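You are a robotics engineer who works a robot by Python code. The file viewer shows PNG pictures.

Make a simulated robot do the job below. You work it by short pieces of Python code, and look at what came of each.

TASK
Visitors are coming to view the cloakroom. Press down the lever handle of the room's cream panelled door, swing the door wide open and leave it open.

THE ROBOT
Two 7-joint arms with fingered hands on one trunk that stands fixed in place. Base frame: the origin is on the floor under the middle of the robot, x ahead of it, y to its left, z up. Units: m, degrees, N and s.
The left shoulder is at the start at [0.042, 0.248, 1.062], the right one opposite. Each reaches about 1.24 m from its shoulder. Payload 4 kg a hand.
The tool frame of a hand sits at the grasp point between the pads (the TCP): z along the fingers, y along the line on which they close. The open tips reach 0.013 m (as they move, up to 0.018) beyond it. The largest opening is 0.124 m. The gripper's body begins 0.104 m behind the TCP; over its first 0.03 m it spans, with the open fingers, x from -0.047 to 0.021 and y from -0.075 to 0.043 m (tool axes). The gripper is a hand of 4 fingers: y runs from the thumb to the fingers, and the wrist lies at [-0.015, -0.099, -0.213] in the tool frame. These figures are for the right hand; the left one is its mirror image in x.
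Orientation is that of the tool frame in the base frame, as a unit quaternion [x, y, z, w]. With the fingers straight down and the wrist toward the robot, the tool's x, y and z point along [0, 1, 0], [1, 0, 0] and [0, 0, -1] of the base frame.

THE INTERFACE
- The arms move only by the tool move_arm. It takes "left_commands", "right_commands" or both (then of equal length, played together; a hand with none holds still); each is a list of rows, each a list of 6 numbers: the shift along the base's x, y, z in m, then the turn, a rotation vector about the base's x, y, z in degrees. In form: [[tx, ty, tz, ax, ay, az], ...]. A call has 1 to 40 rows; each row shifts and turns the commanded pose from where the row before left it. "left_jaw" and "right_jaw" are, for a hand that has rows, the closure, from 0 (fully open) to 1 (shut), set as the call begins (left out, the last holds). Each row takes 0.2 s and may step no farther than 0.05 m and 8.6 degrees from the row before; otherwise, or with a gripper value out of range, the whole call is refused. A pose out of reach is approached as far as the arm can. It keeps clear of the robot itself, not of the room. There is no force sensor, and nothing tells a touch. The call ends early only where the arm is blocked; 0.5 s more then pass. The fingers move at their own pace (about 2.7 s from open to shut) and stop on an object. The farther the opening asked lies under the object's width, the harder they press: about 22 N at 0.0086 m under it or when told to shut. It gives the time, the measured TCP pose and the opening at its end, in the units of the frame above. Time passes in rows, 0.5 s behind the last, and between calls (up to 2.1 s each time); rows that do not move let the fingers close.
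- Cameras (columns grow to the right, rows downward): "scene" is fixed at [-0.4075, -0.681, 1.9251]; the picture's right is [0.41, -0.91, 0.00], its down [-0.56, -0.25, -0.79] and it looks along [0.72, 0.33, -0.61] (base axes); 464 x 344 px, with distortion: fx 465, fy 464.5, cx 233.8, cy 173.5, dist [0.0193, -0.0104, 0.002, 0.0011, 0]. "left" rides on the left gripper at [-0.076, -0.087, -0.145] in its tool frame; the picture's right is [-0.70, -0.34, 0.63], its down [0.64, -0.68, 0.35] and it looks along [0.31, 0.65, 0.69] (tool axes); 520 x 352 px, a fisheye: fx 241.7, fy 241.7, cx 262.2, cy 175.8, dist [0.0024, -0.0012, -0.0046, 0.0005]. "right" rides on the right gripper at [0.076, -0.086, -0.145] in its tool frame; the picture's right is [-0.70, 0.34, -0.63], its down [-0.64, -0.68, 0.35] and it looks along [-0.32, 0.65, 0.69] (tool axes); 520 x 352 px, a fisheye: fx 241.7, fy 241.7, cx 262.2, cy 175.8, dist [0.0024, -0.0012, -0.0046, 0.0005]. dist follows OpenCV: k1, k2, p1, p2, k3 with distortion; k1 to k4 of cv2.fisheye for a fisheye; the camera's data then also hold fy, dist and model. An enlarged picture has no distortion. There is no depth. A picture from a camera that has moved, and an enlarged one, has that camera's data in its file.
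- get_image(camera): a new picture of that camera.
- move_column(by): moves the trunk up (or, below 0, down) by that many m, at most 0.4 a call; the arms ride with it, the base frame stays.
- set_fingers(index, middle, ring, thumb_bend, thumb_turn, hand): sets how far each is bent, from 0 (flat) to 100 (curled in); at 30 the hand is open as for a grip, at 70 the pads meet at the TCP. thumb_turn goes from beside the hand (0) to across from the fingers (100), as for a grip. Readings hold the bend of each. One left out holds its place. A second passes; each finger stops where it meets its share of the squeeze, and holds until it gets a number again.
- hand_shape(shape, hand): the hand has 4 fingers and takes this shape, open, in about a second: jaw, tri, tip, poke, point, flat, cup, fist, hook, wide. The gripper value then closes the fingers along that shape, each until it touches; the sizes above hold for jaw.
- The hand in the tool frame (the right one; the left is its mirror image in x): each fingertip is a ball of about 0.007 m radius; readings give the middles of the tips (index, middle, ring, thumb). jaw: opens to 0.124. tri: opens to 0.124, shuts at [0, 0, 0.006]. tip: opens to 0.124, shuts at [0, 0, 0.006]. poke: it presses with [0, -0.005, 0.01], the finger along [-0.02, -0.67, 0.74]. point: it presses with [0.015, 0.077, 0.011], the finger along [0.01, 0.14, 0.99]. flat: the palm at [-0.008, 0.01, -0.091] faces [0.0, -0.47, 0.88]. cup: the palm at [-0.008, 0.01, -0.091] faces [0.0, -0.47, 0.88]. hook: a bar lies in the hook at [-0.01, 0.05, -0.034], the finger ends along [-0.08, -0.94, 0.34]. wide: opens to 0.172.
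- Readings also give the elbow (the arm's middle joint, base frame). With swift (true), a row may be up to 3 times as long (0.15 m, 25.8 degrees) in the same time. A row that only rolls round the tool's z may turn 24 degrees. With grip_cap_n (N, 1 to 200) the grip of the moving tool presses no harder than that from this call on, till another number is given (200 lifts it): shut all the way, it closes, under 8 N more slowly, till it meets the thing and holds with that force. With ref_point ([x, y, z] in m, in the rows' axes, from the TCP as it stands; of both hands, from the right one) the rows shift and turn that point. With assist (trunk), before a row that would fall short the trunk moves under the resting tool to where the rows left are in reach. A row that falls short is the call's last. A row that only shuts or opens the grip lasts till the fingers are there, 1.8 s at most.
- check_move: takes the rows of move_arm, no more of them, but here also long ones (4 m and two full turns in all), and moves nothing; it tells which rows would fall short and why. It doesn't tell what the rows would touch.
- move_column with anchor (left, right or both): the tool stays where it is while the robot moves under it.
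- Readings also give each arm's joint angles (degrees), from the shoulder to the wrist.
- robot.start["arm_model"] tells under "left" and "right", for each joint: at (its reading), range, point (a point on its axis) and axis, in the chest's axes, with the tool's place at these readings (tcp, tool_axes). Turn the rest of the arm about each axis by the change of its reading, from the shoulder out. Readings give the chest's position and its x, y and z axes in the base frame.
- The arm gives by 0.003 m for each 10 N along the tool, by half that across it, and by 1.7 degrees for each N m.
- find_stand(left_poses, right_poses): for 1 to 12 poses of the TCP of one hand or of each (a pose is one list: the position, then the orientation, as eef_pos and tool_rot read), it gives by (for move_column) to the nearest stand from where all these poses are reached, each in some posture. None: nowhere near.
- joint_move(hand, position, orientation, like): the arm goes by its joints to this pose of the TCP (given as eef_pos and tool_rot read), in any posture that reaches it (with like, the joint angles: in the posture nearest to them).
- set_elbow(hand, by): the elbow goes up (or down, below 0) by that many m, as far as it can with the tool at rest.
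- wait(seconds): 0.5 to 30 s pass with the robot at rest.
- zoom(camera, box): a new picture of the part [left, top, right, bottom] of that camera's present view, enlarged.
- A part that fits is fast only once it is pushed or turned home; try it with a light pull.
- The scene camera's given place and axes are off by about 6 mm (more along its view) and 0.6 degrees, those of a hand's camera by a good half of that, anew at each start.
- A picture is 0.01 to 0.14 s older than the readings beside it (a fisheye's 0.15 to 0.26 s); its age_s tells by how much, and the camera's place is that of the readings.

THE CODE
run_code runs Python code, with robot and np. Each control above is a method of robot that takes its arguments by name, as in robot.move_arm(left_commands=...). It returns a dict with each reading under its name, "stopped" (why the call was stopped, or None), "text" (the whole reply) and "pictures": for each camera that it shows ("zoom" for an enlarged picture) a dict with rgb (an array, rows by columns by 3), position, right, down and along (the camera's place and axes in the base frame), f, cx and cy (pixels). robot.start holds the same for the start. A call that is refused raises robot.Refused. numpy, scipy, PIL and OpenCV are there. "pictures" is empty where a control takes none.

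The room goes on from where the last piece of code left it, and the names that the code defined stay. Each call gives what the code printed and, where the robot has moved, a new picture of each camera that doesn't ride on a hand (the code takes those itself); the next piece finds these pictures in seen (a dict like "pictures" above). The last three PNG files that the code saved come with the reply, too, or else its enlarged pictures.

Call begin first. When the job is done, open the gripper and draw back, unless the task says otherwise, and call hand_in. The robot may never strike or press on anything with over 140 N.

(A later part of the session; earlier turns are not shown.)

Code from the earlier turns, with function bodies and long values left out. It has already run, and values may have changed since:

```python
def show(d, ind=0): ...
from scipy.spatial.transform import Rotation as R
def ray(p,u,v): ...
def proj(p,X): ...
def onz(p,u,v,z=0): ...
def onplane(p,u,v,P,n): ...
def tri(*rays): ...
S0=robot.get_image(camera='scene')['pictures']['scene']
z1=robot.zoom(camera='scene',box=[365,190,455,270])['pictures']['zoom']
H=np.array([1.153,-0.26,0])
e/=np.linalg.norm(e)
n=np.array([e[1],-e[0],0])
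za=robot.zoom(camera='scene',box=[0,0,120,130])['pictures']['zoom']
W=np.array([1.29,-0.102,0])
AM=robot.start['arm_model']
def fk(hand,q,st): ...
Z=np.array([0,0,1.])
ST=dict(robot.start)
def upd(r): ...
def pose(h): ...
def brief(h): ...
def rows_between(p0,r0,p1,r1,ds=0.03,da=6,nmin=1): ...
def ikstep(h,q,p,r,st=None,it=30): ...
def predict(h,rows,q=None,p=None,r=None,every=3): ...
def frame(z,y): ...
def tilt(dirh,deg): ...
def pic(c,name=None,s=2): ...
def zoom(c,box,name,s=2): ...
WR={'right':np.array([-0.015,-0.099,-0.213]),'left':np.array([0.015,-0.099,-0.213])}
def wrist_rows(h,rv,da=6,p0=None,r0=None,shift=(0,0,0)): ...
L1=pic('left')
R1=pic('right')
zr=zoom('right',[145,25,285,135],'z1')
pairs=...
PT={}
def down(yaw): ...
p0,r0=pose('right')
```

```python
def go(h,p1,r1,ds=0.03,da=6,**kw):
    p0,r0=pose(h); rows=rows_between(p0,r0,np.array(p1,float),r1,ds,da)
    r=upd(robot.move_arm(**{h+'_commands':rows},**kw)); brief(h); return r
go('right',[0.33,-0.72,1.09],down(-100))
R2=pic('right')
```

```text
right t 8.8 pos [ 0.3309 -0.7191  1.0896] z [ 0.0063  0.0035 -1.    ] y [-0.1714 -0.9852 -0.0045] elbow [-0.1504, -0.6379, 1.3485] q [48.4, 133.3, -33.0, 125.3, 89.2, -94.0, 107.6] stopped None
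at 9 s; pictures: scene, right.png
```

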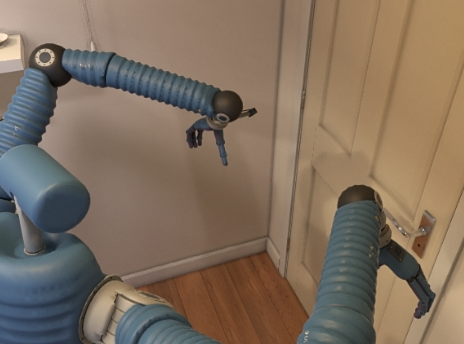

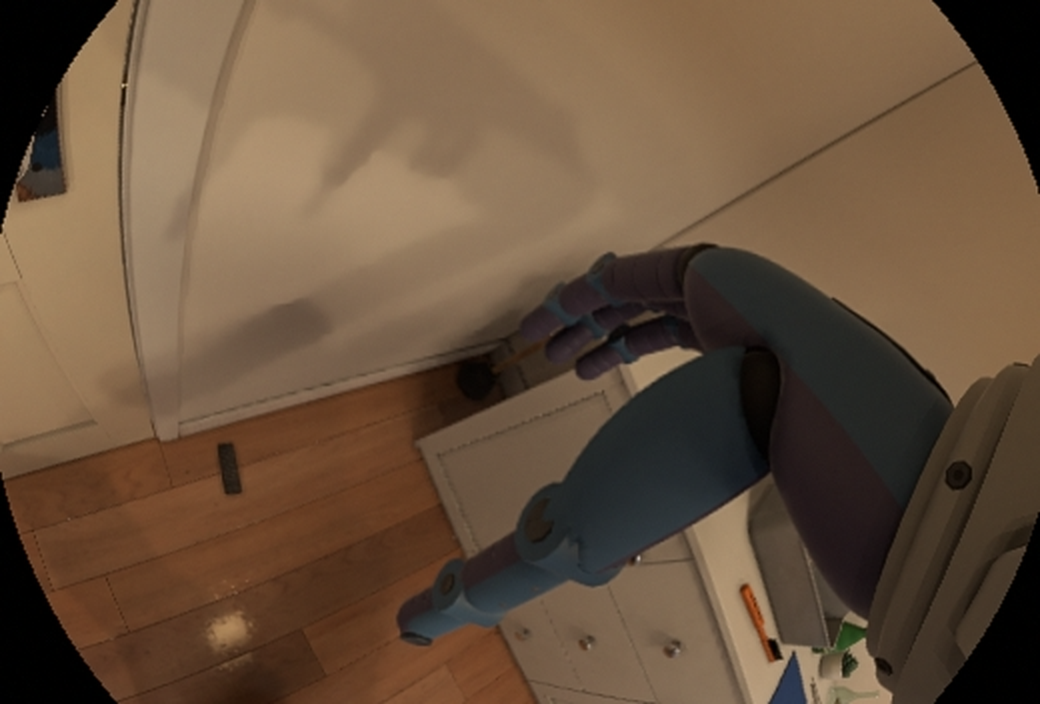

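```python
def en(X): return np.array([(X-H)@e,(X-H)@n,X[2]])
for uv in [(417,443),(535,700)]: print('cab foot',en(onz(R2,uv[0]/2,uv[1]/2)))
print('cab top corner',en(tri(ray(R2,617/2,366/2),ray(R1,697/2,618/2))[0]))
print('door end',onz(R2,155/2,437/2))
print('elbow en',en(np.array([-0.32,-0.6,1.2])))
go('right',[0.24,-0.77,1.03],down(-20))
R3=pic('right')
print(proj(R3,PT['tip']),proj(R3,PT['TR']),proj(R3,PT['BR']))
```

```text
cab foot [ 1.4952  0.2076 -0.    ]
cab foot [1.5012 1.1207 0.    ]
cab top corner [1.2615 0.2285 0.9011]
door end [ 0.5908 -0.8229  0.    ]
elbow en [1.2848 0.7966 1.2   ]
right t 12.0 pos [ 0.2388 -0.7691  1.0286] z [ 0.  0. -1.] y [ 0.9409 -0.3386  0.    ] elbow [-0.3158, -0.6204, 1.1441] q [88.2, 138.2, -63.9, 123.6, 101.3, -64.4, 9.5] stopped None
[228.3638 -20.4355] [302.3366   6.4701] [250.8972  54.1551]
at 12 s; pictures: scene, right.png
```

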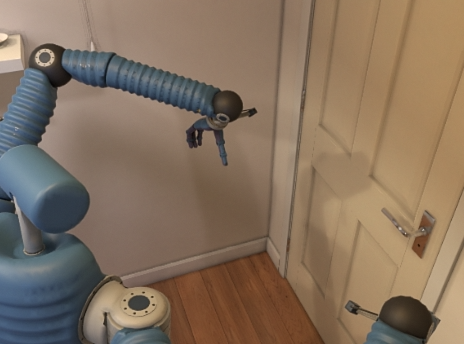

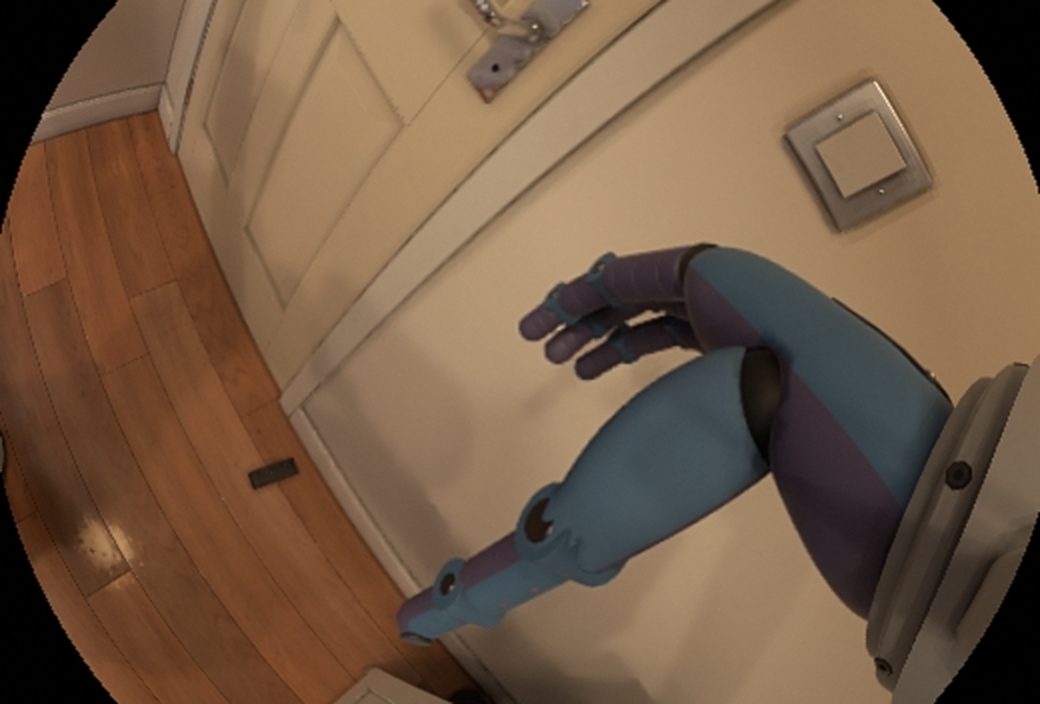

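```python
p0,r0=pose('right')
r1=tilt([np.cos(np.radians(-8)),np.sin(np.radians(-8)),0],58)
rows=wrist_rows('right',(r1*r0.inv()).as_rotvec(degrees=True))
predict('right',rows); t=robot.check_move(right_commands=rows)['text']; print(t)
if t.startswith('every'):
    upd(robot.move_arm(right_commands=rows)); brief('right')
    R4=pic('right')
    c=proj(R4,PT['bend']); print(c)
    zr2=zoom('right',[c[0]-50,c[1]-50,c[0]+50,c[1]+50],'z1')
```

```text
2 q [ 96. 135. -66. 123. 100. -54.   6.] elbow [-0.3  -0.64  1.09] wrist [ 0.14 -0.75  1.24] err 0.000
5 q [104. 133. -68. 123. 101. -44.   0.] elbow [-0.29 -0.65  1.04] wrist [ 0.14 -0.75  1.24] err 0.000
every row is in reach
right fingertips at the last pose, as now bent (base frame): [[0.4, -0.764, 1.147], [0.397, -0.781, 1.147], [0.393, -0.797, 1.152], [0.281, -0.754, 1.077]]
right t 13.7 pos [ 0.3375 -0.7625  1.1159] z [ 0.5235 -0.076  -0.8486] y [ 0.8398 -0.122   0.529 ] elbow [-0.2908, -0.6502, 1.0479] q [103.7, 133.2, -66.8, 123.6, 101.6, -44.8, 0.8] stopped None
[189.2054 152.1105]
at 14 s; pictures: scene, right.png, z1.png
```

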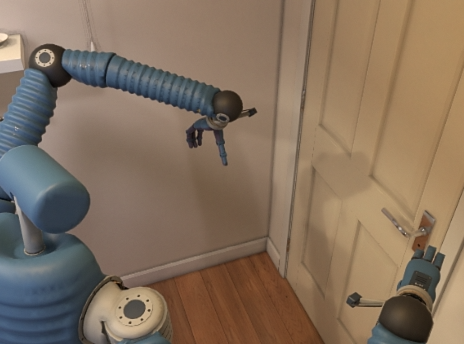

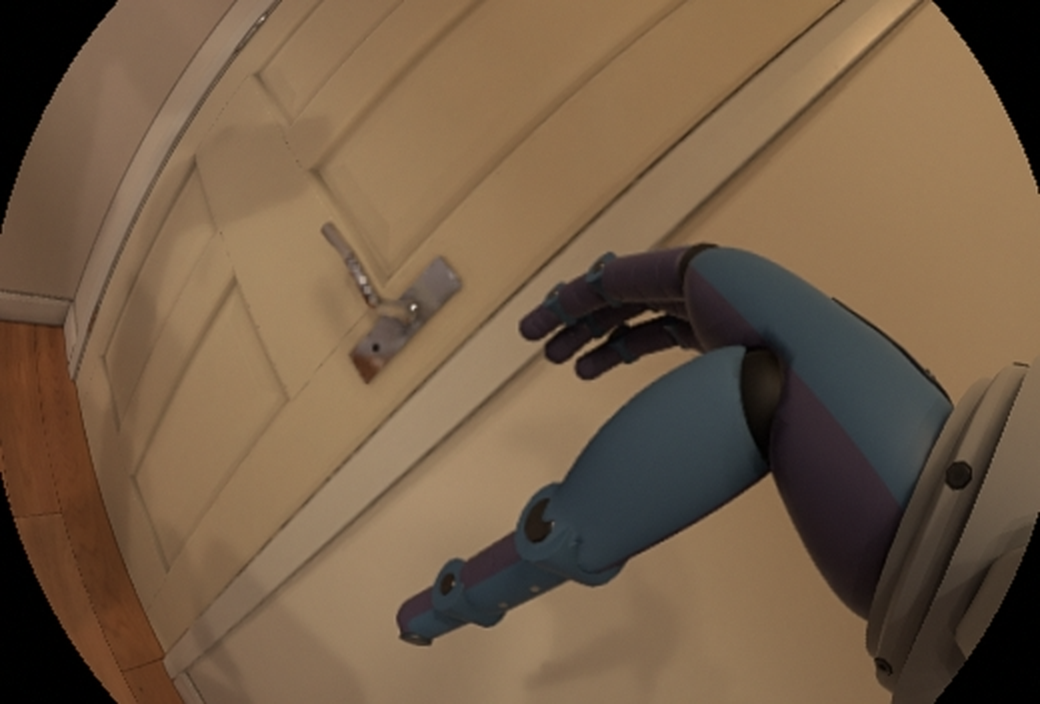

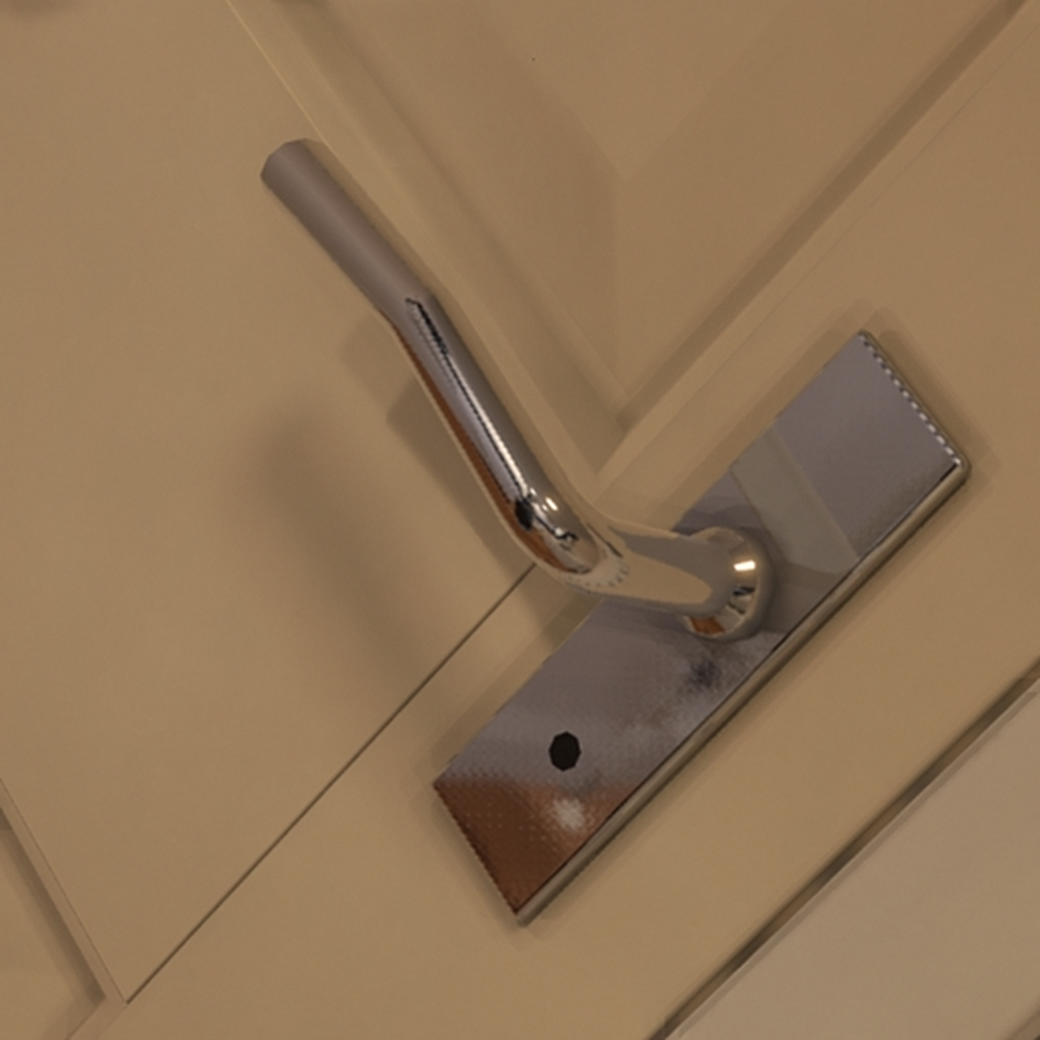

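```python
pairs={'tip':((152,322),(290,160)),'mid':((412,510),(410,305)),'TL':((788,348),(862,332)),'TR':((922,486),(962,465)),'BL':((481,749),(433,785)),'BR':((598,836),(520,918)),'sp':((706,598),(722,582)),'bend':((645,705),(570,548)),'panelcorner2':((280,884),(127,1001))}
for k,(a,b) in pairs.items():
    X,er=tri(ray(zr,a[0]/2,a[1]/2),ray(zr2,b[0]/2,b[1]/2)); PT[k]=X; print(k,X,er,en(X))
upd(robot.hand_shape(shape='hook',hand='left')); print(ST['left_fingertips'],ST['left_bend'],ST['left_grip_width'])
L2=pic('left')
S=robot.get_image(camera='scene')['pictures']['scene']; c=proj(S,ST['left_eef_pos'])
zz=zoom('scene',[c[0]-45,c[1]-60,c[0]+35,c[1]+10],'z1')
```

```text
tip [ 0.6814 -0.6557  1.0221] [0.0007, 0.0007] [0.6135 0.0515 1.0221]
mid [ 0.6394 -0.69    1.0298] [0.0005, 0.0005] [0.6675 0.0567 1.0298]
TL [ 0.6516 -0.7599  1.0825] [0.0011, 0.0011] [ 0.708  -0.0014  1.0825]
TR [ 0.6238 -0.7877  1.0819] [0.0011, 0.0011] [ 0.7474 -0.0015  1.0819]
BL [ 0.6501 -0.7595  0.9358] [0.0016, 0.0016] [ 0.7088 -0.0001  0.9358]
BR [ 0.6223 -0.7878  0.9361] [0.0016, 0.0016] [ 0.7485 -0.0007  0.9361]
sp [ 0.6352 -0.7714  1.0243] [0.0012, 0.0012] [0.7278 0.0019 1.0243]
bend [ 0.6032 -0.738   1.0234] [0.0004, 0.0004] [0.7269 0.0482 1.0234]
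panelcorner2 [ 0.6682 -0.7455  0.8289] [0.0018, 0.0018] [ 0.6861 -0.0029  0.8289]
[[-0.0073, 0.0388, -0.0172], [0.0104, 0.0464, -0.0058], [0.028, 0.039, -0.0149], [-0.0573, 0.069, -0.0478]] [56.0, 48.0, 53.0, 100.0, 13.0] 0.0399
at 15 s; pictures: scene, left.png, z1.png
```

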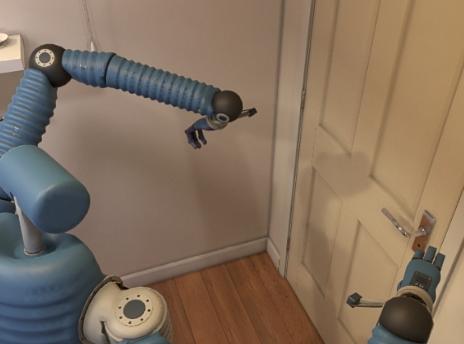

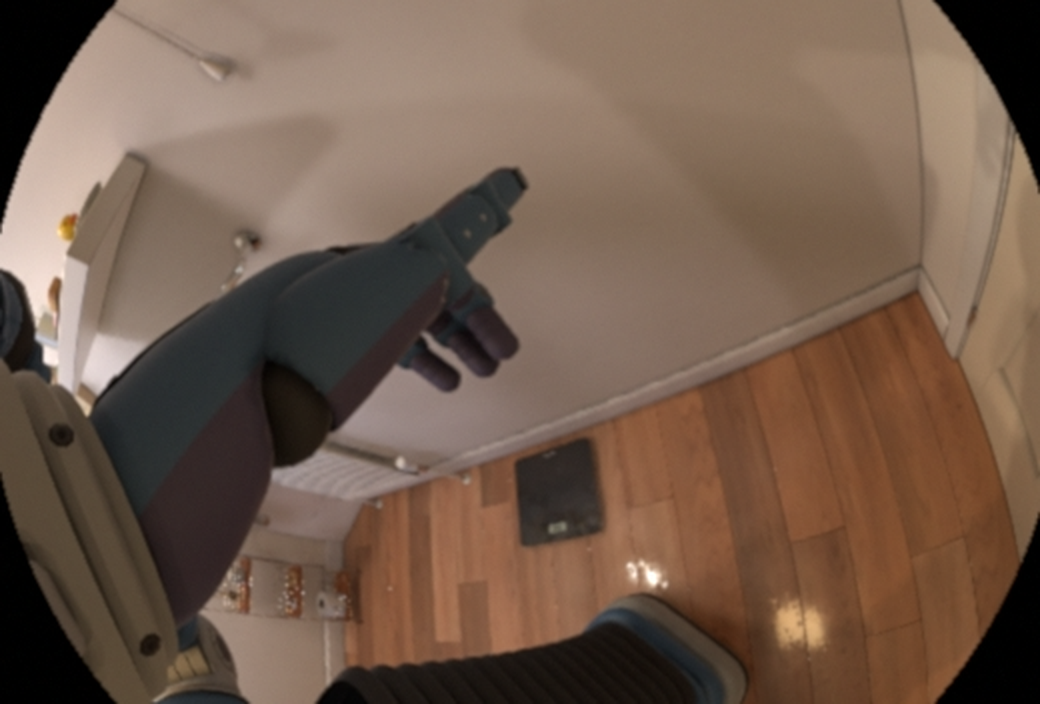

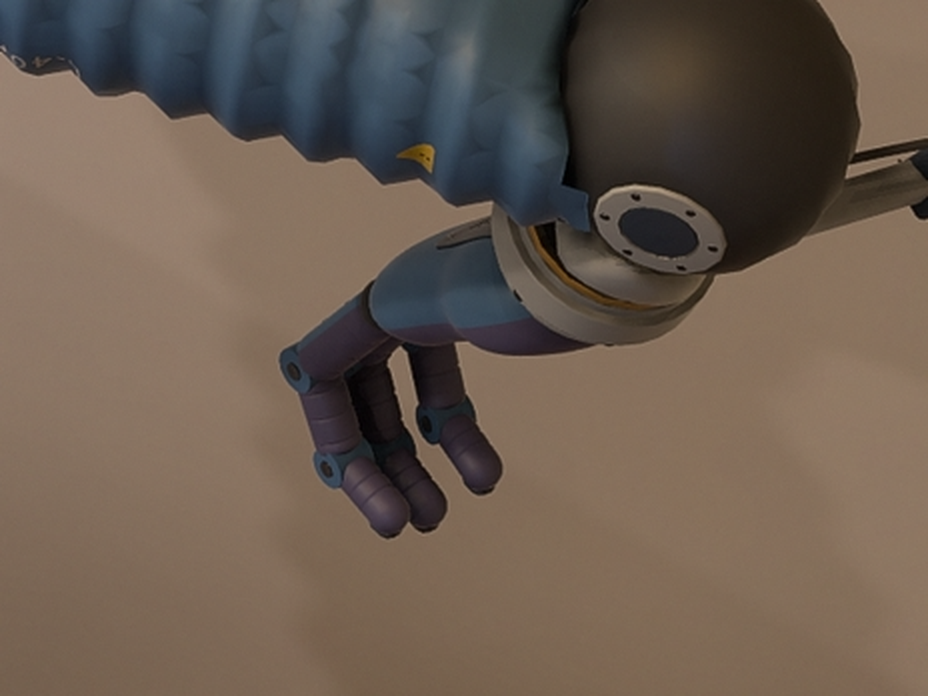

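```python
HX=np.array([1.157,-0.262,0.])   # hinge axis guess
SP=H+0.7275*e+1.024*Z            # spindle axis point (n=0)
HK=np.array([0.010,0.050,-0.034])
TILT=20
barpt=H+(0.7275-0.070)*e+0.056*n+1.029*Z
def hookpose(phi=0,theta=0,dn=0,dz=0,de=0):
    r=tilt(-n,TILT); p=barpt+dn*n+dz*Z+de*e-r.apply(HK)
    Rl=R.from_rotvec(n*np.radians(phi)*SG); p=SP+Rl.apply(p-SP); r=Rl*r
    Rd=R.from_rotvec(-Z*np.radians(theta)); p=HX+Rd.apply(p-HX); r=Rd*r
    return p,r
SG=1
if R.from_rotvec(n*0.1).apply(-e)[2]>0: SG=-1
print('SG',SG)
def path_rows(poses,p0,r0,ds=0.03,da=6):
    rows=[]
    for p,r in poses:
        rows+=rows_between(p0,r0,np.array(p),r,ds,da); p0,r0=np.array(p),r
    return rows
p0,r0=pose('left')
via=(np.array([0.66,-0.3,1.10]),down(0))
seq=[via,hookpose(dn=0.12,dz=0.04)]
rows=path_rows(seq,p0,r0); print(len(rows)); q,p,r=predict('left',rows); print(robot.check_move(left_commands=rows)['text'])
seq2=[hookpose(dz=0.04),hookpose(),hookpose(20),hookpose(40),hookpose(40,5),hookpose(0,6),hookpose(0,15),hookpose(0,25),hookpose(0,35),hookpose(0,45)]
for s in seq2:
    q,p,r=predict('left',path_rows([s],p,r),q,p,r,every=99)
```

```text
SG 1
25
2 q [ 138.    2. -106.   91.  -79.  100.  -53.] elbow [0.45 0.23 1.38] wrist [ 0.57 -0.23  1.3 ] err 0.000
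5 q [ 137.   -0. -104.   90.  -86.   93.  -67.] elbow [0.46 0.21 1.37] wrist [ 0.56 -0.26  1.31] err 0.000
8 q [ 135.   -2. -101.   87.  -90.   86.  -81.] elbow [0.46 0.2  1.36] wrist [ 0.56 -0.27  1.31] err 0.000
11 q [ 133.   -4. -100.   88.  -97.   77.  -88.] elbow [0.47 0.18 1.35] wrist [ 0.54 -0.3   1.3 ] err 0.000
14 q [ 135.   -8. -102.   93. -114.   69.  -77.] elbow [0.46 0.14 1.35] wrist [ 0.48 -0.32  1.24] err 0.000
17 q [ 134.  -13. -106.   96. -135.   66.  -64.] elbow [0.45 0.1  1.34] wrist [ 0.44 -0.35  1.17] err 0.000
20 q [ 132.  -19. -110.   94. -157.   68.  -53.] elbow [0.45 0.04 1.31] wrist [ 0.41 -0.38  1.09] err 0.000
23 q [ 139.  -23. -122.   90. -164.   71.  -33.] elbow [0.41 0.02 1.35] wrist [ 0.47 -0.37  1.07] err 0.151
24 q [ 141.  -23. -126.   90. -164.   75.  -26.] elbow [0.4  0.02 1.36] wrist [ 0.5  -0.36  1.07] err 0.234
left hand would fall short: row 22, 23, 24, 25 (row 22: the arm would meet the robot's body; short by 0.006 m and 1.0 degrees; another posture of the arm reaches the last pose; with assist the robot looks for a place from which the rows are in reach)
left fingertips at the last pose, as now bent (base frame): [[0.559, -0.619, 1.054], [0.58, -0.616, 1.056], [0.586, -0.596, 1.053], [0.511, -0.641, 1.093]]
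4 q [ 133.  -23. -131.   72. -164.   65.  -26.] elbow [0.44 0.02 1.3 ] wrist [ 0.64 -0.36  1.08] err 0.349
1 q [ 130.  -23. -133.   73. -164.   68.  -24.] elbow [0.45 0.02 1.28] wrist [ 0.64 -0.35  1.04] err 0.377
3 q [ 124.  -23. -130.   70. -164.   71.  -14.] elbow [0.47 0.02 1.24] wrist [ 0.64 -0.37  1.  ] err 0.372
3 q [ 118.  -23. -125.   68. -164.   73.   -4.] elbow [0.49 0.02 1.19] wrist [ 0.63 -0.39  0.98] err 0.372
2 q [ 125.  -23. -126.   79. -164.   75.    4.] elbow [0.47 0.02 1.25] wrist [ 0.57 -0.38  0.99] err 0.310
6 q [ 139.  -23. -135.   86. -164.   73.  -13.] elbow [0.42 0.02 1.34] wrist [ 0.59 -0.32  1.04] err 0.344
3 q [ 151.  -23. -140.  104. -164.   84.    5.] elbow [0.35 0.02 1.42] wrist [ 0.52 -0.23  1.04] err 0.349
3 q [ 161.  -23. -147.  121. -164.  101.   23.] elbow [0.29 0.03 1.46] wrist [ 0.47 -0.11  1.03] err 0.398
3 q [ 163.  -23. -147.  130. -164.  115.   43.] elbow [0.27 0.03 1.47] wrist [ 0.42 -0.06  1.02] err 0.392
3 q [ 159.  -23. -147.  132. -164.  115.   68.] elbow [0.3  0.03 1.46] wrist [ 0.41 -0.05  0.99] err 0.414
at 15 s; pictures: scene
```

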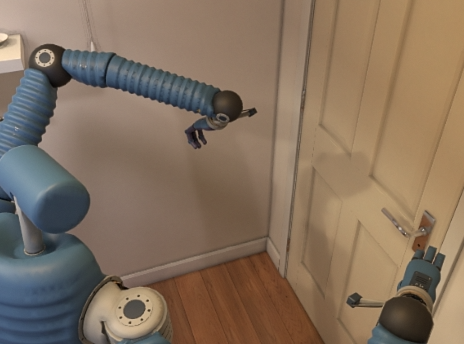

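```python
HK=np.array([-0.010,0.050,-0.034])
rng=np.random.default_rng(0)
def allik(h,p,r,st=None,N=60):
    rg=np.array(AM[h]['range']); out=[]
    for _ in range(N):
        q,er=ikstep(h,rng.uniform(rg[:,0],rg[:,1]),p,r,st,it=80)
        if er<1e-3:
            P,_,_,_=fk(h,q,st or ST); out.append((q,P[3],np.min(np.r_[q-rg[:,0],rg[:,1]-q])))
    return sorted(out,key=lambda a:a[1][2])
for args in [(0,0),(0,25)]:
    print(args)
    for q,el,m in allik('right',*hookpose(*args)): print(q.round(0),el.round(2),round(m))
```

```text
(0, 0)
[  28.    8.   32.  123.  162.   37. -172.] [ 0.24 -0.34  0.59] 0
[  23.   16.   27.  123.  155.   41. -158.] [ 0.19 -0.41  0.59] 9
[  17.   28.   21.  123.  148.   47. -139.] [ 0.14 -0.51  0.62] 16
[ 39.  -6.  43. 123.   0. -34. -25.] [ 0.32 -0.22  0.62] 17
[ 42.  -9.  46. 123.   5. -34. -33.] [ 0.34 -0.19  0.64] 14
[ 44. -11.  49. 123.   9. -35. -40.] [ 0.36 -0.17  0.66] 12
[ 45. -12.  49. 123.   9. -35. -41.] [ 0.36 -0.17  0.66] 11
[ 47. -13.  51. 123.  12. -35. -46.] [ 0.37 -0.16  0.67] 10
[  50.  -16.   55.  123. -164.   36.  127.] [ 0.39 -0.14  0.69] 0
[  50.  -16.   55.  123. -164.   36.  127.] [ 0.39 -0.14  0.69] 0
[  50.  -16.   55.  123. -164.   36.  127.] [ 0.39 -0.14  0.69] 0
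[ 51. -16.  56. 123.  17. -36. -55.] [ 0.4  -0.13  0.7 ] 7
[  56.  -19.   61.  123. -158.   39.  115.] [ 0.42 -0.11  0.73] 4
[  4.  66.   6. 123. 147.  71. -98.] [ 0.06 -0.73  0.85] 17
[  4.  68.   5. 123. 147.  72. -97.] [ 0.06 -0.73  0.86] 17
[  2.  82.  -2. 123. -29. -80.  97.] [ 0.07 -0.76  0.99] 21
[ 33.  89. -38. 123. -27. -83. 103.] [ 0.08 -0.77  1.04] 21
[ 80.  89. -85. 123. -27. -84. 104.] [ 0.08 -0.77  1.05] 21
[ 91.  89. -96. 123. -27. -84. 104.] [ 0.08 -0.77  1.05] 21
[ 100.   89. -105.  123.  -27.  -84.  104.] [ 0.08 -0.77  1.05] 21
[-66.  91.  61. 123. -26. -84. 104.] [ 0.08 -0.77  1.05] 0
[ 115.   89. -120.  123.  -26.  -84.  104.] [ 0.08 -0.77  1.05] 21
[-56.  91.  51. 123. 154.  84. -76.] [ 0.08 -0.77  1.05] 10
[ 124.   89. -129.  123.  -26.  -84.  104.] [ 0.08 -0.77  1.05] 18
[ 141.   89. -147.  123.  154.   84.  -75.] [ 0.08 -0.77  1.06] 0
[ 141.   89. -147.  123.  -26.  -84.  105.] [ 0.08 -0.77  1.06] 0
[ 141.   89. -147.  123.  -26.  -84.  105.] [ 0.08 -0.77  1.06] 0
[ 141.   89. -147.  123.  -26.  -84.  105.] [ 0.08 -0.77  1.06] 0
[ 113.  -20.  119.  123. -146.   69.   51.] [ 0.53 -0.1   1.17] 3
[-14. 113.  -6. 123. 164.  93. -54.] [ 0.15 -0.73  1.23] 0
[-14. 113.  -6. 123. 164.  93. -54.] [ 0.15 -0.73  1.23] 0
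[-14. 113.  -6. 123. 164.  93. -54.] [ 0.15 -0.73  1.23] 0
[ 123.  -13.  129.  123.   31.  -76. -140.] [ 0.52 -0.16  1.25] 10
[-19. 129. -12. 123.  -6. -96. 144.] [ 0.22 -0.66  1.33] 18
(0, 25)
[  20.    9.   -8.  140.   98.   78. -147.] [ 0.17 -0.33  0.56] 4
[ 18. -11.   1. 140. -87. -56.  31.] [ 0.16 -0.15  0.56] 4
[ 19. -23.   7. 140. -91. -43.  31.] [ 0.16 -0.05  0.59] 0
[ 19. -23.   7. 140. -91. -43.  31.] [ 0.16 -0.05  0.59] 0
[ 19. -23.   7. 140. -91. -43.  31.] [ 0.16 -0.05  0.59] 0
[ 19. -23.   7. 140. -91. -43.  31.] [ 0.16 -0.05  0.59] 0
[ 19. -23.   7. 140. -91. -43.  31.] [ 0.16 -0.05  0.59] 0
[ 19. -23.   7. 140. -91. -43.  31.] [ 0.16 -0.05  0.59] 0
[  19.  -23.    7.  140.   89.   43. -149.] [ 0.16 -0.05  0.59] 0
[  19.  -23.    7.  140.   89.   43. -149.] [ 0.16 -0.05  0.59] 0
[  19.  -23.    7.  140.   89.   43. -149.] [ 0.16 -0.05  0.59] 0
[  19.  -23.    7.  140.   89.   43. -149.] [ 0.16 -0.05  0.59] 0
[  25.   29.  -20.  140.  103.   99. -143.] [ 0.2  -0.49  0.63] 4
[  28.   36.  -25.  140.  106.  107. -141.] [ 0.21 -0.54  0.66] 4
[  28.   37.  -26.  140.  106.  108. -141.] [ 0.22 -0.55  0.67] 4
[  30.   40.  -29.  140.  107.  111. -140.] [ 0.22 -0.57  0.69] 4
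[  33.   43.  -32.  140.  109.  115. -138.] [ 0.23 -0.59  0.71] 0
[  33.   43.  -32.  140.  109.  115. -138.] [ 0.23 -0.59  0.71] 0
[  33.   43.  -32.  140.  -71. -115.   42.] [ 0.23 -0.59  0.71] 0
[  33.   43.  -32.  140.  -71. -115.   42.] [ 0.23 -0.59  0.71] 0
[  33.   43.  -32.  140.  -71. -115.   42.] [ 0.23 -0.59  0.71] 0
[  33.   43.  -32.  140.  -71. -115.   42.] [ 0.23 -0.59  0.71] 0
[  33.   43.  -32.  140.  -71. -115.   42.] [ 0.23 -0.59  0.71] 0
[  33.   43.  -32.  140.  -71. -115.   42.] [ 0.23 -0.59  0.71] 0
[  33.   43.  -32.  140.  -71. -115.   42.] [ 0.23 -0.59  0.71] 0
at 15 s; pictures: none, as the robot has not moved
```

```python
def walld(X): return (np.array(X)-W)@e
def doord(X): return (np.array(X)-H)@n
def swivel(h,q,p,r,dz,st=None,verbose=True):
    st=st or ST; q=np.array(q,float); z0=fk(h,q,st)[0][3][2]; rg=np.array(AM[h]['range']); last=z0; v0=None
    for k in range(400):
        P,t,T,A=fk(h,q,st)
        J=np.array([np.r_[np.cross(A[i],t-P[i]),A[i]] for i in range(7)]).T
        v=np.linalg.svd(J)[2][-1]
        s=sum(np.cross(A[i],P[3]-P[i])*v[i] for i in range(3))[2]
        if v0 is None: v=v*np.sign(s)*np.sign(dz)
        else:
            v=v*np.sign(v@v0)
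        v0=v
        q2=q+2*v
        if (q2<rg[:,0]).any() or (q2>rg[:,1]).any(): print('limit',q.round(0)); break
        q,er=ikstep(h,q2,p,r,st); el=fk(h,q,st)[0][3]
        if verbose and abs(el[2]-last)>0.08: print('  sw',q.round(0),el.round(2),'wall %.2f'%walld(el)); last=el[2]
        if (el[2]-z0)*np.sign(dz)>=abs(dz): break
    return q
def az(a): return np.array([np.cos(np.radians(a)),np.sin(np.radians(a)),0])
def atwrist(h,w,r): return np.array(w)-r.apply(WR[h]),r
p0,r0=pose('left')
A1=atwrist('left',[0.54,-0.2,1.2],tilt(az(-10),65))
rows=path_rows([A1],p0,r0); q,p,r=predict('left',rows); print(robot.check_move(left_commands=rows)['text'])
q=swivel('left',q,p,r,-0.6); print(q.round(0))
A2=atwrist('left',[0.2,0.33,0.72],tilt(az(-20),60)); print(A2[0])
q,p,r=predict('left',path_rows([A2],p,r),q,p,r)
```

```text
2 q [ 139.    2. -109.   94.  -83.  100.  -49.] elbow [0.45 0.23 1.39] wrist [ 0.56 -0.22  1.28] err 0.000
5 q [ 139.    2. -109.   97.  -94.   92.  -57.] elbow [0.45 0.23 1.39] wrist [ 0.54 -0.23  1.26] err 0.000
8 q [ 139.    2. -110.  100. -104.   83.  -64.] elbow [0.45 0.23 1.39] wrist [ 0.53 -0.22  1.24] err 0.000
11 q [ 138.    3. -112.  102. -115.   73.  -71.] elbow [0.45 0.24 1.38] wrist [ 0.53 -0.21  1.21] err 0.000
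13 q [ 137.    3. -113.  102. -122.   65.  -75.] elbow [0.46 0.24 1.37] wrist [ 0.54 -0.2   1.2 ] err 0.000
every row is in reach
left fingertips at the last pose, as now bent (base frame): [[0.742, -0.257, 1.081], [0.756, -0.243, 1.074], [0.749, -0.223, 1.08], [0.747, -0.309, 1.122]]
  sw [ 125.    7. -101.  102. -129.   76.  -83.] [0.51 0.27 1.29] wall 0.29
  sw [ 115.    8.  -91.  102. -136.   84.  -91.] [0.54 0.28 1.21] wall 0.26
  sw [ 105.    7.  -80.  102. -144.   91.  -99.] [0.56 0.27 1.12] wall 0.25
  sw [  95.    4.  -70.  102. -152.   97. -109.] [0.56 0.25 1.04] wall 0.27
  sw [  85.   -0.  -60.  102. -163.  101. -120.] [0.55 0.21 0.95] wall 0.30
limit [  85.   -0.  -60.  102. -163.  101. -120.]
[  85.   -0.  -60.  102. -163.  101. -120.]
[0.3755 0.2502 0.585 ]
2 q [  80.    7.  -62.  114. -164.  103. -118.] elbow [0.54 0.28 0.91] wrist [ 0.5  -0.14  1.14] err 0.000
5 q [  77.   16.  -66.  124. -164.  101. -113.] elbow [0.52 0.36 0.89] wrist [ 0.46 -0.08  1.09] err 0.000
8 q [  79.   26.  -75.  133. -164.   98. -104.] elbow [0.5  0.44 0.9 ] wrist [ 0.42 -0.02  1.03] err 0.001
11 q [  91.   35.  -96.  141. -164.   91.  -88.] elbow [0.48 0.51 1.  ] wrist [0.38 0.04 0.98] err 0.013
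14 q [ 119.   28. -135.  144. -164.   85.  -54.] elbow [0.49 0.47 1.2 ] wrist [0.36 0.1  0.92] err 0.061
17 q [ 124.   19. -147.  144. -164.   90.  -36.] elbow [0.51 0.4  1.24] wrist [0.35 0.12 0.88] err 0.102
20 q [ 116.   25. -147.  144. -164.   95.  -36.] elbow [0.51 0.45 1.18] wrist [0.34 0.14 0.85] err 0.152
23 q [ 107.   37. -147.  144. -164.   94.  -44.] elbow [0.47 0.55 1.09] wrist [0.32 0.19 0.81] err 0.210
25 q [  93.   64. -147.  144. -164.   83.  -65.] elbow [0.28 0.71 1.01] wrist [0.25 0.3  0.75] err 0.349
at 15 s; pictures: scene
```

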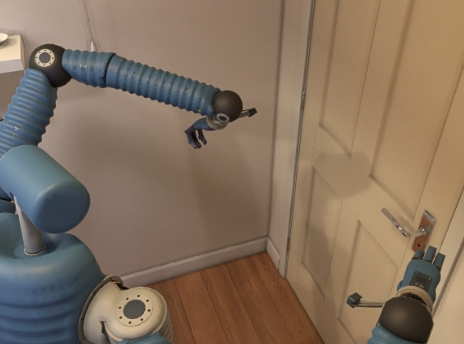

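```python
def handpts(h,tcp,T):
    s=1 if h=='right' else -1
    L=np.array([[0,0.085,0.01],[0,-0.075,0.01],[0.085*s,-0.095,-0.145],[0.065*s,0.07,-0.04],[-0.047*s,0.06,-0.06]])
    return tcp+L@T.T
def jpath(h,qa,qb,N=6):
    qa=np.array(qa,float); qb=np.array(qb,float); ta=fk(h,qa,ST)[1]; tb=fk(h,qb,ST)[1]; u=(tb-ta)/np.linalg.norm(tb-ta)
    for s in np.linspace(0,1,N+1)[1:]:
        q=qa+(qb-qa)*s; P,t,T,_=fk(h,q,ST); pts=np.vstack([P[3:],handpts(h,t,T)])
        print('  el',P[3].round(2),'wr',P[5].round(2),'tcp',t.round(2),'off %.2f'%np.linalg.norm(np.cross(t-ta,u)),'wall %.2f door %.2f emax %.2f hinge %.2f'%(walld(pts).min(),doord(pts).min(),((pts-H)@e).max(),np.linalg.norm((pts-HX)[:,:2],axis=1).min()))
    print(' -> z',T[:,2].round(2),'y',T[:,1].round(2))
qL=[ST['left_joint angles'],[95,0,-68,100,-60,55,-40],[45,3,-28,115,-35,0,-25],[-25,14,-5,122,-10,-45,-10]]
for a,b in zip(qL[:-1],qL[1:]): jpath('left',a,b)
print('right')
pS,rS=hookpose(dn=0.11,dz=0.035)
qS,er=ikstep('right',[15,28,12,138,-40,-60,40],pS,rS); print(qS,er,pS)
jpath('right',ST['right_joint angles'],qS,10)
```

```text
el [0.48 0.24 1.34] wr [ 0.56 -0.23  1.28] tcp [ 0.59 -0.2   1.04] off 0.07 wall 0.33 door 0.34 emax 0.43 hinge 0.47
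  el [0.51 0.24 1.29] wr [ 0.55 -0.24  1.25] tcp [ 0.54 -0.27  1.02] off 0.11 wall 0.31 door 0.34 emax 0.51 hinge 0.52
  el [0.53 0.23 1.23] wr [ 0.53 -0.25  1.24] tcp [ 0.48 -0.33  1.02] off 0.12 wall 0.30 door 0.34 emax 0.58 hinge 0.58
  el [0.55 0.22 1.17] wr [ 0.52 -0.25  1.23] tcp [ 0.44 -0.38  1.05] off 0.10 wall 0.29 door 0.35 emax 0.63 hinge 0.61
  el [0.56 0.22 1.1 ] wr [ 0.52 -0.25  1.23] tcp [ 0.4  -0.41  1.1 ] off 0.06 wall 0.29 door 0.35 emax 0.66 hinge 0.62
  el [0.56 0.21 1.04] wr [ 0.53 -0.23  1.22] tcp [ 0.39 -0.42  1.17] off 0.00 wall 0.30 door 0.35 emax 0.67 hinge 0.61
 -> z [-0.66 -0.73  0.18] y [-0.01 -0.23 -0.97]
  el [0.55 0.22 0.97] wr [ 0.54 -0.2   1.21] tcp [ 0.41 -0.4   1.23] off 0.06 wall 0.30 door 0.36 emax 0.67 hinge 0.58
  el [0.54 0.23 0.9 ] wr [ 0.55 -0.16  1.18] tcp [ 0.46 -0.35  1.28] off 0.10 wall 0.30 door 0.36 emax 0.63 hinge 0.54
  el [0.51 0.23 0.83] wr [ 0.57 -0.12  1.15] tcp [ 0.52 -0.29  1.3 ] off 0.13 wall 0.32 door 0.36 emax 0.55 hinge 0.51
  el [0.47 0.24 0.77] wr [ 0.59 -0.07  1.12] tcp [ 0.6  -0.22  1.3 ] off 0.12 wall 0.34 door 0.36 emax 0.45 hinge 0.49
  el [0.43 0.25 0.71] wr [ 0.6  -0.02  1.07] tcp [ 0.68 -0.13  1.26] off 0.07 wall 0.36 door 0.37 emax 0.33 hinge 0.48
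  el [0.37 0.26 0.66] wr [0.6  0.04 1.02] tcp [ 0.74 -0.04  1.2 ] off 0.00 wall 0.28 door 0.39 emax 0.22 hinge 0.45
 -> z [0.76 0.06 0.64] y [-0.33 -0.82  0.47]
  el [0.29 0.28 0.6 ] wr [0.59 0.08 0.92] tcp [0.78 0.02 1.04] off 0.10 wall 0.22 door 0.41 emax 0.24 hinge 0.43
  el [0.19 0.3  0.56] wr [0.56 0.12 0.82] tcp [0.78 0.09 0.88] off 0.17 wall 0.19 door 0.45 emax 0.29 hinge 0.46
  el [0.09 0.31 0.55] wr [0.5  0.16 0.73] tcp [0.74 0.15 0.72] off 0.19 wall 0.19 door 0.51 emax 0.35 hinge 0.52
  el [-0.02  0.33  0.55] wr [0.43 0.2  0.66] tcp [0.65 0.21 0.57] off 0.17 wall 0.22 door 0.61 emax 0.41 hinge 0.61
  el [-0.12  0.35  0.58] wr [0.35 0.24 0.6 ] tcp [0.53 0.26 0.45] off 0.10 wall 0.25 door 0.72 emax 0.47 hinge 0.74
  el [-0.21  0.37  0.62] wr [0.26 0.28 0.56] tcp [0.38 0.31 0.36] off 0.00 wall 0.31 door 0.86 emax 0.52 hinge 0.88
 -> z [ 0.18  0.39 -0.9 ] y [ 0.93 -0.37  0.02]
right
[ 12.1671  31.2051  18.8742 137.8039 -31.1038 -60.478   39.8579] 2.3784257121440185e-05 [ 0.587  -0.609   1.0054]
  el [-0.21 -0.7   1.1 ] wr [ 0.23 -0.69  1.28] tcp [ 0.42 -0.72  1.15] off 0.06 wall 0.97 door 0.14 emax 1.28 hinge 0.79
  el [-0.12 -0.74  1.12] wr [ 0.31 -0.62  1.29] tcp [ 0.51 -0.67  1.16] off 0.11 wall 0.86 door 0.13 emax 1.24 hinge 0.69
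  el [-0.03 -0.76  1.12] wr [ 0.38 -0.56  1.28] tcp [ 0.58 -0.6   1.17] off 0.15 wall 0.77 door 0.13 emax 1.19 hinge 0.59
  el [ 0.06 -0.77  1.09] wr [ 0.42 -0.5   1.25] tcp [ 0.64 -0.53  1.17] off 0.19 wall 0.68 door 0.15 emax 1.14 hinge 0.51
  el [ 0.13 -0.76  1.03] wr [ 0.45 -0.46  1.22] tcp [ 0.68 -0.47  1.16] off 0.21 wall 0.62 door 0.17 emax 1.08 hinge 0.45
  el [ 0.18 -0.74  0.95] wr [ 0.46 -0.43  1.18] tcp [ 0.7  -0.44  1.16] off 0.23 wall 0.59 door 0.18 emax 1.03 hinge 0.43
  el [ 0.2  -0.7   0.86] wr [ 0.46 -0.42  1.14] tcp [ 0.7  -0.44  1.15] off 0.22 wall 0.59 door 0.18 emax 0.99 hinge 0.44
  el [ 0.19 -0.66  0.77] wr [ 0.46 -0.42  1.1 ] tcp [ 0.69 -0.47  1.12] off 0.18 wall 0.62 door 0.15 emax 0.96 hinge 0.48
  el [ 0.16 -0.6   0.69] wr [ 0.44 -0.43  1.05] tcp [ 0.65 -0.54  1.07] off 0.10 wall 0.69 door 0.13 emax 0.94 hinge 0.52
  el [ 0.1  -0.53  0.62] wr [ 0.41 -0.45  0.99] tcp [ 0.59 -0.61  1.01] off 0.00 wall 0.77 door 0.11 emax 0.93 hinge 0.61
 -> z [ 0.66 -0.67 -0.34] y [ 0.24 -0.24  0.94]
at 15 s; pictures: none, as the robot has not moved
```

```python
def jmove(h,q):
    P,t,T,_=fk(h,q,ST)
    r=upd(robot.joint_move(hand=h,position=[float(x) for x in t],orientation=[float(x) for x in R.from_matrix(T).as_quat()],like=[float(x) for x in q])); brief(h)
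    return np.abs(np.array(ST[h+'_joint angles'])-q).max()
qL=[ST['left_joint angles'],[95,0,-68,100,-70,55,-50],[45,3,-28,120,-35,-15,-25],[10,8,-15,135,-20,-40,-15],[-20,14,-5,135,-10,-45,-10]]
for a,b in zip(qL[:-1],qL[1:]): jpath('left',a,b,3)
d=jmove('left',qL[1]); print(d)
if d<10: print(jmove('left',qL[2]))
L3=pic('left')
```

```text
el [0.51 0.24 1.29] wr [ 0.55 -0.24  1.25] tcp [ 0.55 -0.27  1.02] off 0.10 wall 0.31 door 0.34 emax 0.51 hinge 0.50
  el [0.55 0.22 1.17] wr [ 0.52 -0.25  1.23] tcp [ 0.45 -0.38  1.05] off 0.09 wall 0.29 door 0.33 emax 0.63 hinge 0.62
  el [0.56 0.21 1.04] wr [ 0.53 -0.23  1.22] tcp [ 0.41 -0.42  1.15] off 0.00 wall 0.30 door 0.32 emax 0.66 hinge 0.62
 -> z [-0.7  -0.71  0.06] y [ 0.26 -0.34 -0.91]
  el [0.54 0.23 0.9 ] wr [ 0.54 -0.16  1.19] tcp [ 0.45 -0.35  1.29] off 0.13 wall 0.30 door 0.35 emax 0.63 hinge 0.55
  el [0.47 0.24 0.77] wr [ 0.56 -0.06  1.13] tcp [ 0.6  -0.19  1.32] off 0.14 wall 0.34 door 0.37 emax 0.43 hinge 0.51
  el [0.37 0.26 0.66] wr [0.57 0.04 1.05] tcp [ 0.73 -0.    1.2 ] off 0.00 wall 0.27 door 0.41 emax 0.20 hinge 0.46
 -> z [0.83 0.2  0.52] y [-0.17 -0.8   0.57]
  el [0.29 0.28 0.6 ] wr [0.54 0.09 0.97] tcp [0.74 0.07 1.08] off 0.03 wall 0.22 door 0.45 emax 0.24 hinge 0.48
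  el [0.19 0.29 0.56] wr [0.49 0.13 0.9 ] tcp [0.72 0.13 0.95] off 0.03 wall 0.22 door 0.51 emax 0.29 hinge 0.53
  el [0.09 0.31 0.55] wr [0.43 0.17 0.85] tcp [0.67 0.18 0.83] off 0.00 wall 0.23 door 0.58 emax 0.35 hinge 0.59
 -> z [ 0.87  0.32 -0.37] y [ 0.49 -0.51  0.71]
  el [-0.    0.33  0.55] wr [0.4  0.2  0.79] tcp [0.62 0.21 0.72] off 0.02 wall 0.23 door 0.63 emax 0.40 hinge 0.64
  el [-0.09  0.35  0.57] wr [0.35 0.23 0.73] tcp [0.56 0.25 0.62] off 0.02 wall 0.25 door 0.70 emax 0.45 hinge 0.71
  el [-0.17  0.37  0.6 ] wr [0.29 0.26 0.69] tcp [0.47 0.28 0.53] off 0.00 wall 0.28 door 0.78 emax 0.49 hinge 0.80
 -> z [ 0.46  0.34 -0.82] y [ 0.86 -0.39  0.32]
Traceback (most recent call last):
  File "code19", line 8, in <module>
    d=jmove('left',qL[1]); print(d)
  File "code19", line 4, in jmove
    r=upd(robot.joint_move(hand=h,position=[float(x) for x in t],orientation=[float(x) for x in R.from_matrix(T).as_quat()],like=[float(x) for x in q])); brief(h)
          ~~~~~~~~~~~~~~~~^^^^^^^^^^^^^^^^^^^^^^^^^^^^^^^^^^^^^^^^^^^^^^^^^^^^^^^^^^^^^^^^^^^^^^^^^^^^^^^^^^^^^^^^^^^^^^^^^^^^^^^^^^^^^^^^^^^^^^^^^^^^^
Refused: it found no way there; nothing moved
at 15 s; pictures: scene
```

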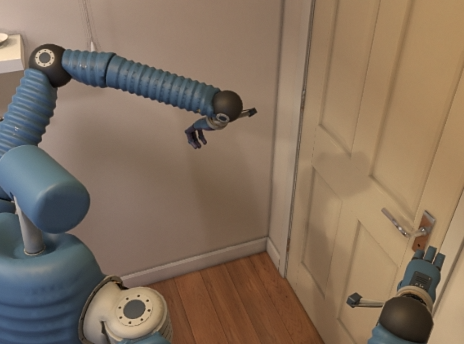

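```python
qL=[ST['left_joint angles'],[105,2,-72,100,-65,45,-40],[45,3,-28,120,-35,-15,-25]]
for a,b in zip(qL[:-1],qL[1:]): jpath('left',a,b,5)
d=jmove('left',qL[1]); print(d)
if d<10: print(jmove('left',qL[2]))
L3=pic('left')
```

```text
el [0.48 0.25 1.35] wr [ 0.56 -0.23  1.28] tcp [ 0.59 -0.22  1.05] off 0.07 wall 0.33 door 0.34 emax 0.44 hinge 0.47
  el [0.51 0.24 1.3 ] wr [ 0.54 -0.24  1.27] tcp [ 0.54 -0.3   1.05] off 0.11 wall 0.31 door 0.34 emax 0.53 hinge 0.52
  el [0.53 0.24 1.24] wr [ 0.52 -0.24  1.27] tcp [ 0.48 -0.37  1.07] off 0.11 wall 0.30 door 0.32 emax 0.60 hinge 0.58
  el [0.55 0.23 1.19] wr [ 0.51 -0.24  1.27] tcp [ 0.44 -0.42  1.13] off 0.07 wall 0.29 door 0.32 emax 0.65 hinge 0.62
  el [0.56 0.23 1.13] wr [ 0.51 -0.23  1.27] tcp [ 0.42 -0.44  1.21] off 0.00 wall 0.29 door 0.31 emax 0.66 hinge 0.61
 -> z [-0.59 -0.8   0.13] y [ 0.22 -0.31 -0.93]
  el [0.56 0.23 1.03] wr [ 0.52 -0.19  1.24] tcp [ 0.42 -0.4   1.29] off 0.08 wall 0.28 door 0.34 emax 0.67 hinge 0.58
  el [0.54 0.24 0.92] wr [ 0.53 -0.15  1.21] tcp [ 0.47 -0.33  1.34] off 0.13 wall 0.29 door 0.36 emax 0.61 hinge 0.55
  el [0.51 0.25 0.82] wr [ 0.55 -0.09  1.17] tcp [ 0.56 -0.24  1.35] off 0.14 wall 0.31 door 0.37 emax 0.48 hinge 0.52
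  el [0.45 0.25 0.74] wr [ 0.56 -0.03  1.11] tcp [ 0.66 -0.12  1.31] off 0.10 wall 0.35 door 0.38 emax 0.34 hinge 0.50
  el [0.37 0.26 0.66] wr [0.57 0.04 1.05] tcp [ 0.73 -0.    1.2 ] off 0.00 wall 0.27 door 0.41 emax 0.20 hinge 0.46
 -> z [0.83 0.2  0.52] y [-0.17 -0.8   0.57]
left t 18.1 pos [ 0.4169 -0.4357  1.2133] z [-0.5924 -0.795   0.1303] y [ 0.214  -0.3112 -0.9259] elbow [0.5367, 0.2586, 1.234] q [117.0, 5.0, -83.9, 100.7, -45.8, 34.0, -51.6] stopped None
19.200000000000003
at 18 s; pictures: scene, left.png
```

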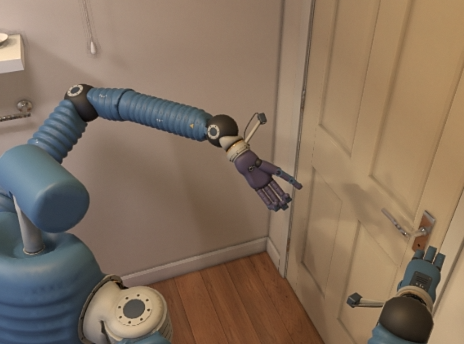

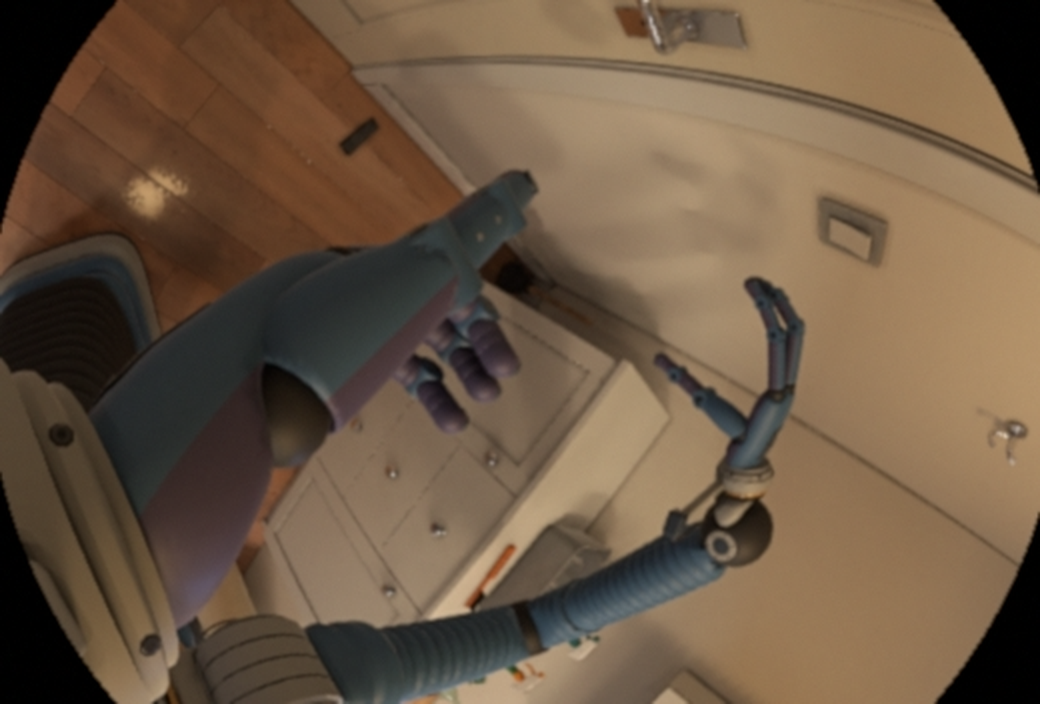

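```python
q2=[45,3,-28,122,-30,-35,-25]
jpath('left',ST['left_joint angles'],q2,6)
print(jmove('left',q2))
L3=pic('left')
```

```text
el [0.56 0.25 1.13] wr [ 0.5  -0.21  1.25] tcp [ 0.4  -0.42  1.28] off 0.07 wall 0.27 door 0.34 emax 0.69 hinge 0.61
  el [0.56 0.25 1.03] wr [ 0.5  -0.18  1.23] tcp [ 0.44 -0.38  1.35] off 0.13 wall 0.27 door 0.35 emax 0.66 hinge 0.58
  el [0.54 0.25 0.93] wr [ 0.51 -0.14  1.21] tcp [ 0.52 -0.3   1.38] off 0.17 wall 0.28 door 0.35 emax 0.56 hinge 0.55
  el [0.5  0.25 0.83] wr [ 0.53 -0.08  1.17] tcp [ 0.61 -0.2   1.36] off 0.17 wall 0.31 door 0.36 emax 0.43 hinge 0.53
  el [0.45 0.26 0.74] wr [ 0.54 -0.02  1.12] tcp [ 0.7  -0.09  1.28] off 0.11 wall 0.35 door 0.38 emax 0.29 hinge 0.47
  el [0.37 0.26 0.67] wr [0.55 0.05 1.06] tcp [0.76 0.03 1.16] off 0.00 wall 0.24 door 0.41 emax 0.21 hinge 0.44
 -> z [0.92 0.31 0.23] y [ 0.09 -0.74  0.66]
Traceback (most recent call last):
  File "code21", line 4, in <module>
    print(jmove('left',q2))
          ~~~~~^^^^^^^^^^^
  File "code19", line 4, in jmove
    r=upd(robot.joint_move(hand=h,position=[float(x) for x in t],orientation=[float(x) for x in R.from_matrix(T).as_quat()],like=[float(x) for x in q])); brief(h)
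          ~~~~~~~~~~~~~~~~^^^^^^^^^^^^^^^^^^^^^^^^^^^^^^^^^^^^^^^^^^^^^^^^^^^^^^^^^^^^^^^^^^^^^^^^^^^^^^^^^^^^^^^^^^^^^^^^^^^^^^^^^^^^^^^^^^^^^^^^^^^^^
Refused: it found no way there; nothing moved
at 18 s; pictures: scene
```

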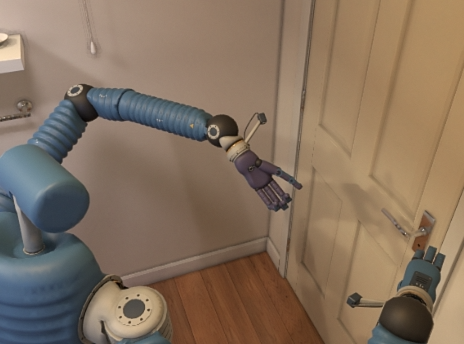

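```python
for q in [[80,4,-55,111,-20,25,-50],[55,4,-35,118,-10,-30,-45]]:
    jpath('left',ST['left_joint angles'],q,3)
    try:
        d=jmove('left',q); print(d)
        if d>30: break
    except robot.Refused as ex: print(ex); break
L3=pic('left')
```

```text
el [0.56 0.25 1.13] wr [ 0.5  -0.21  1.25] tcp [ 0.38 -0.41  1.27] off 0.04 wall 0.27 door 0.36 emax 0.70 hinge 0.62
  el [0.56 0.25 1.02] wr [ 0.5  -0.18  1.23] tcp [ 0.39 -0.36  1.32] off 0.04 wall 0.27 door 0.40 emax 0.68 hinge 0.60
  el [0.54 0.25 0.92] wr [ 0.52 -0.13  1.2 ] tcp [ 0.43 -0.29  1.35] off 0.00 wall 0.28 door 0.43 emax 0.62 hinge 0.58
 -> z [-0.15 -0.42  0.9 ] y [-0.67 -0.62 -0.4 ]
it found no way there; nothing moved
at 18 s; pictures: scene, left.png
```

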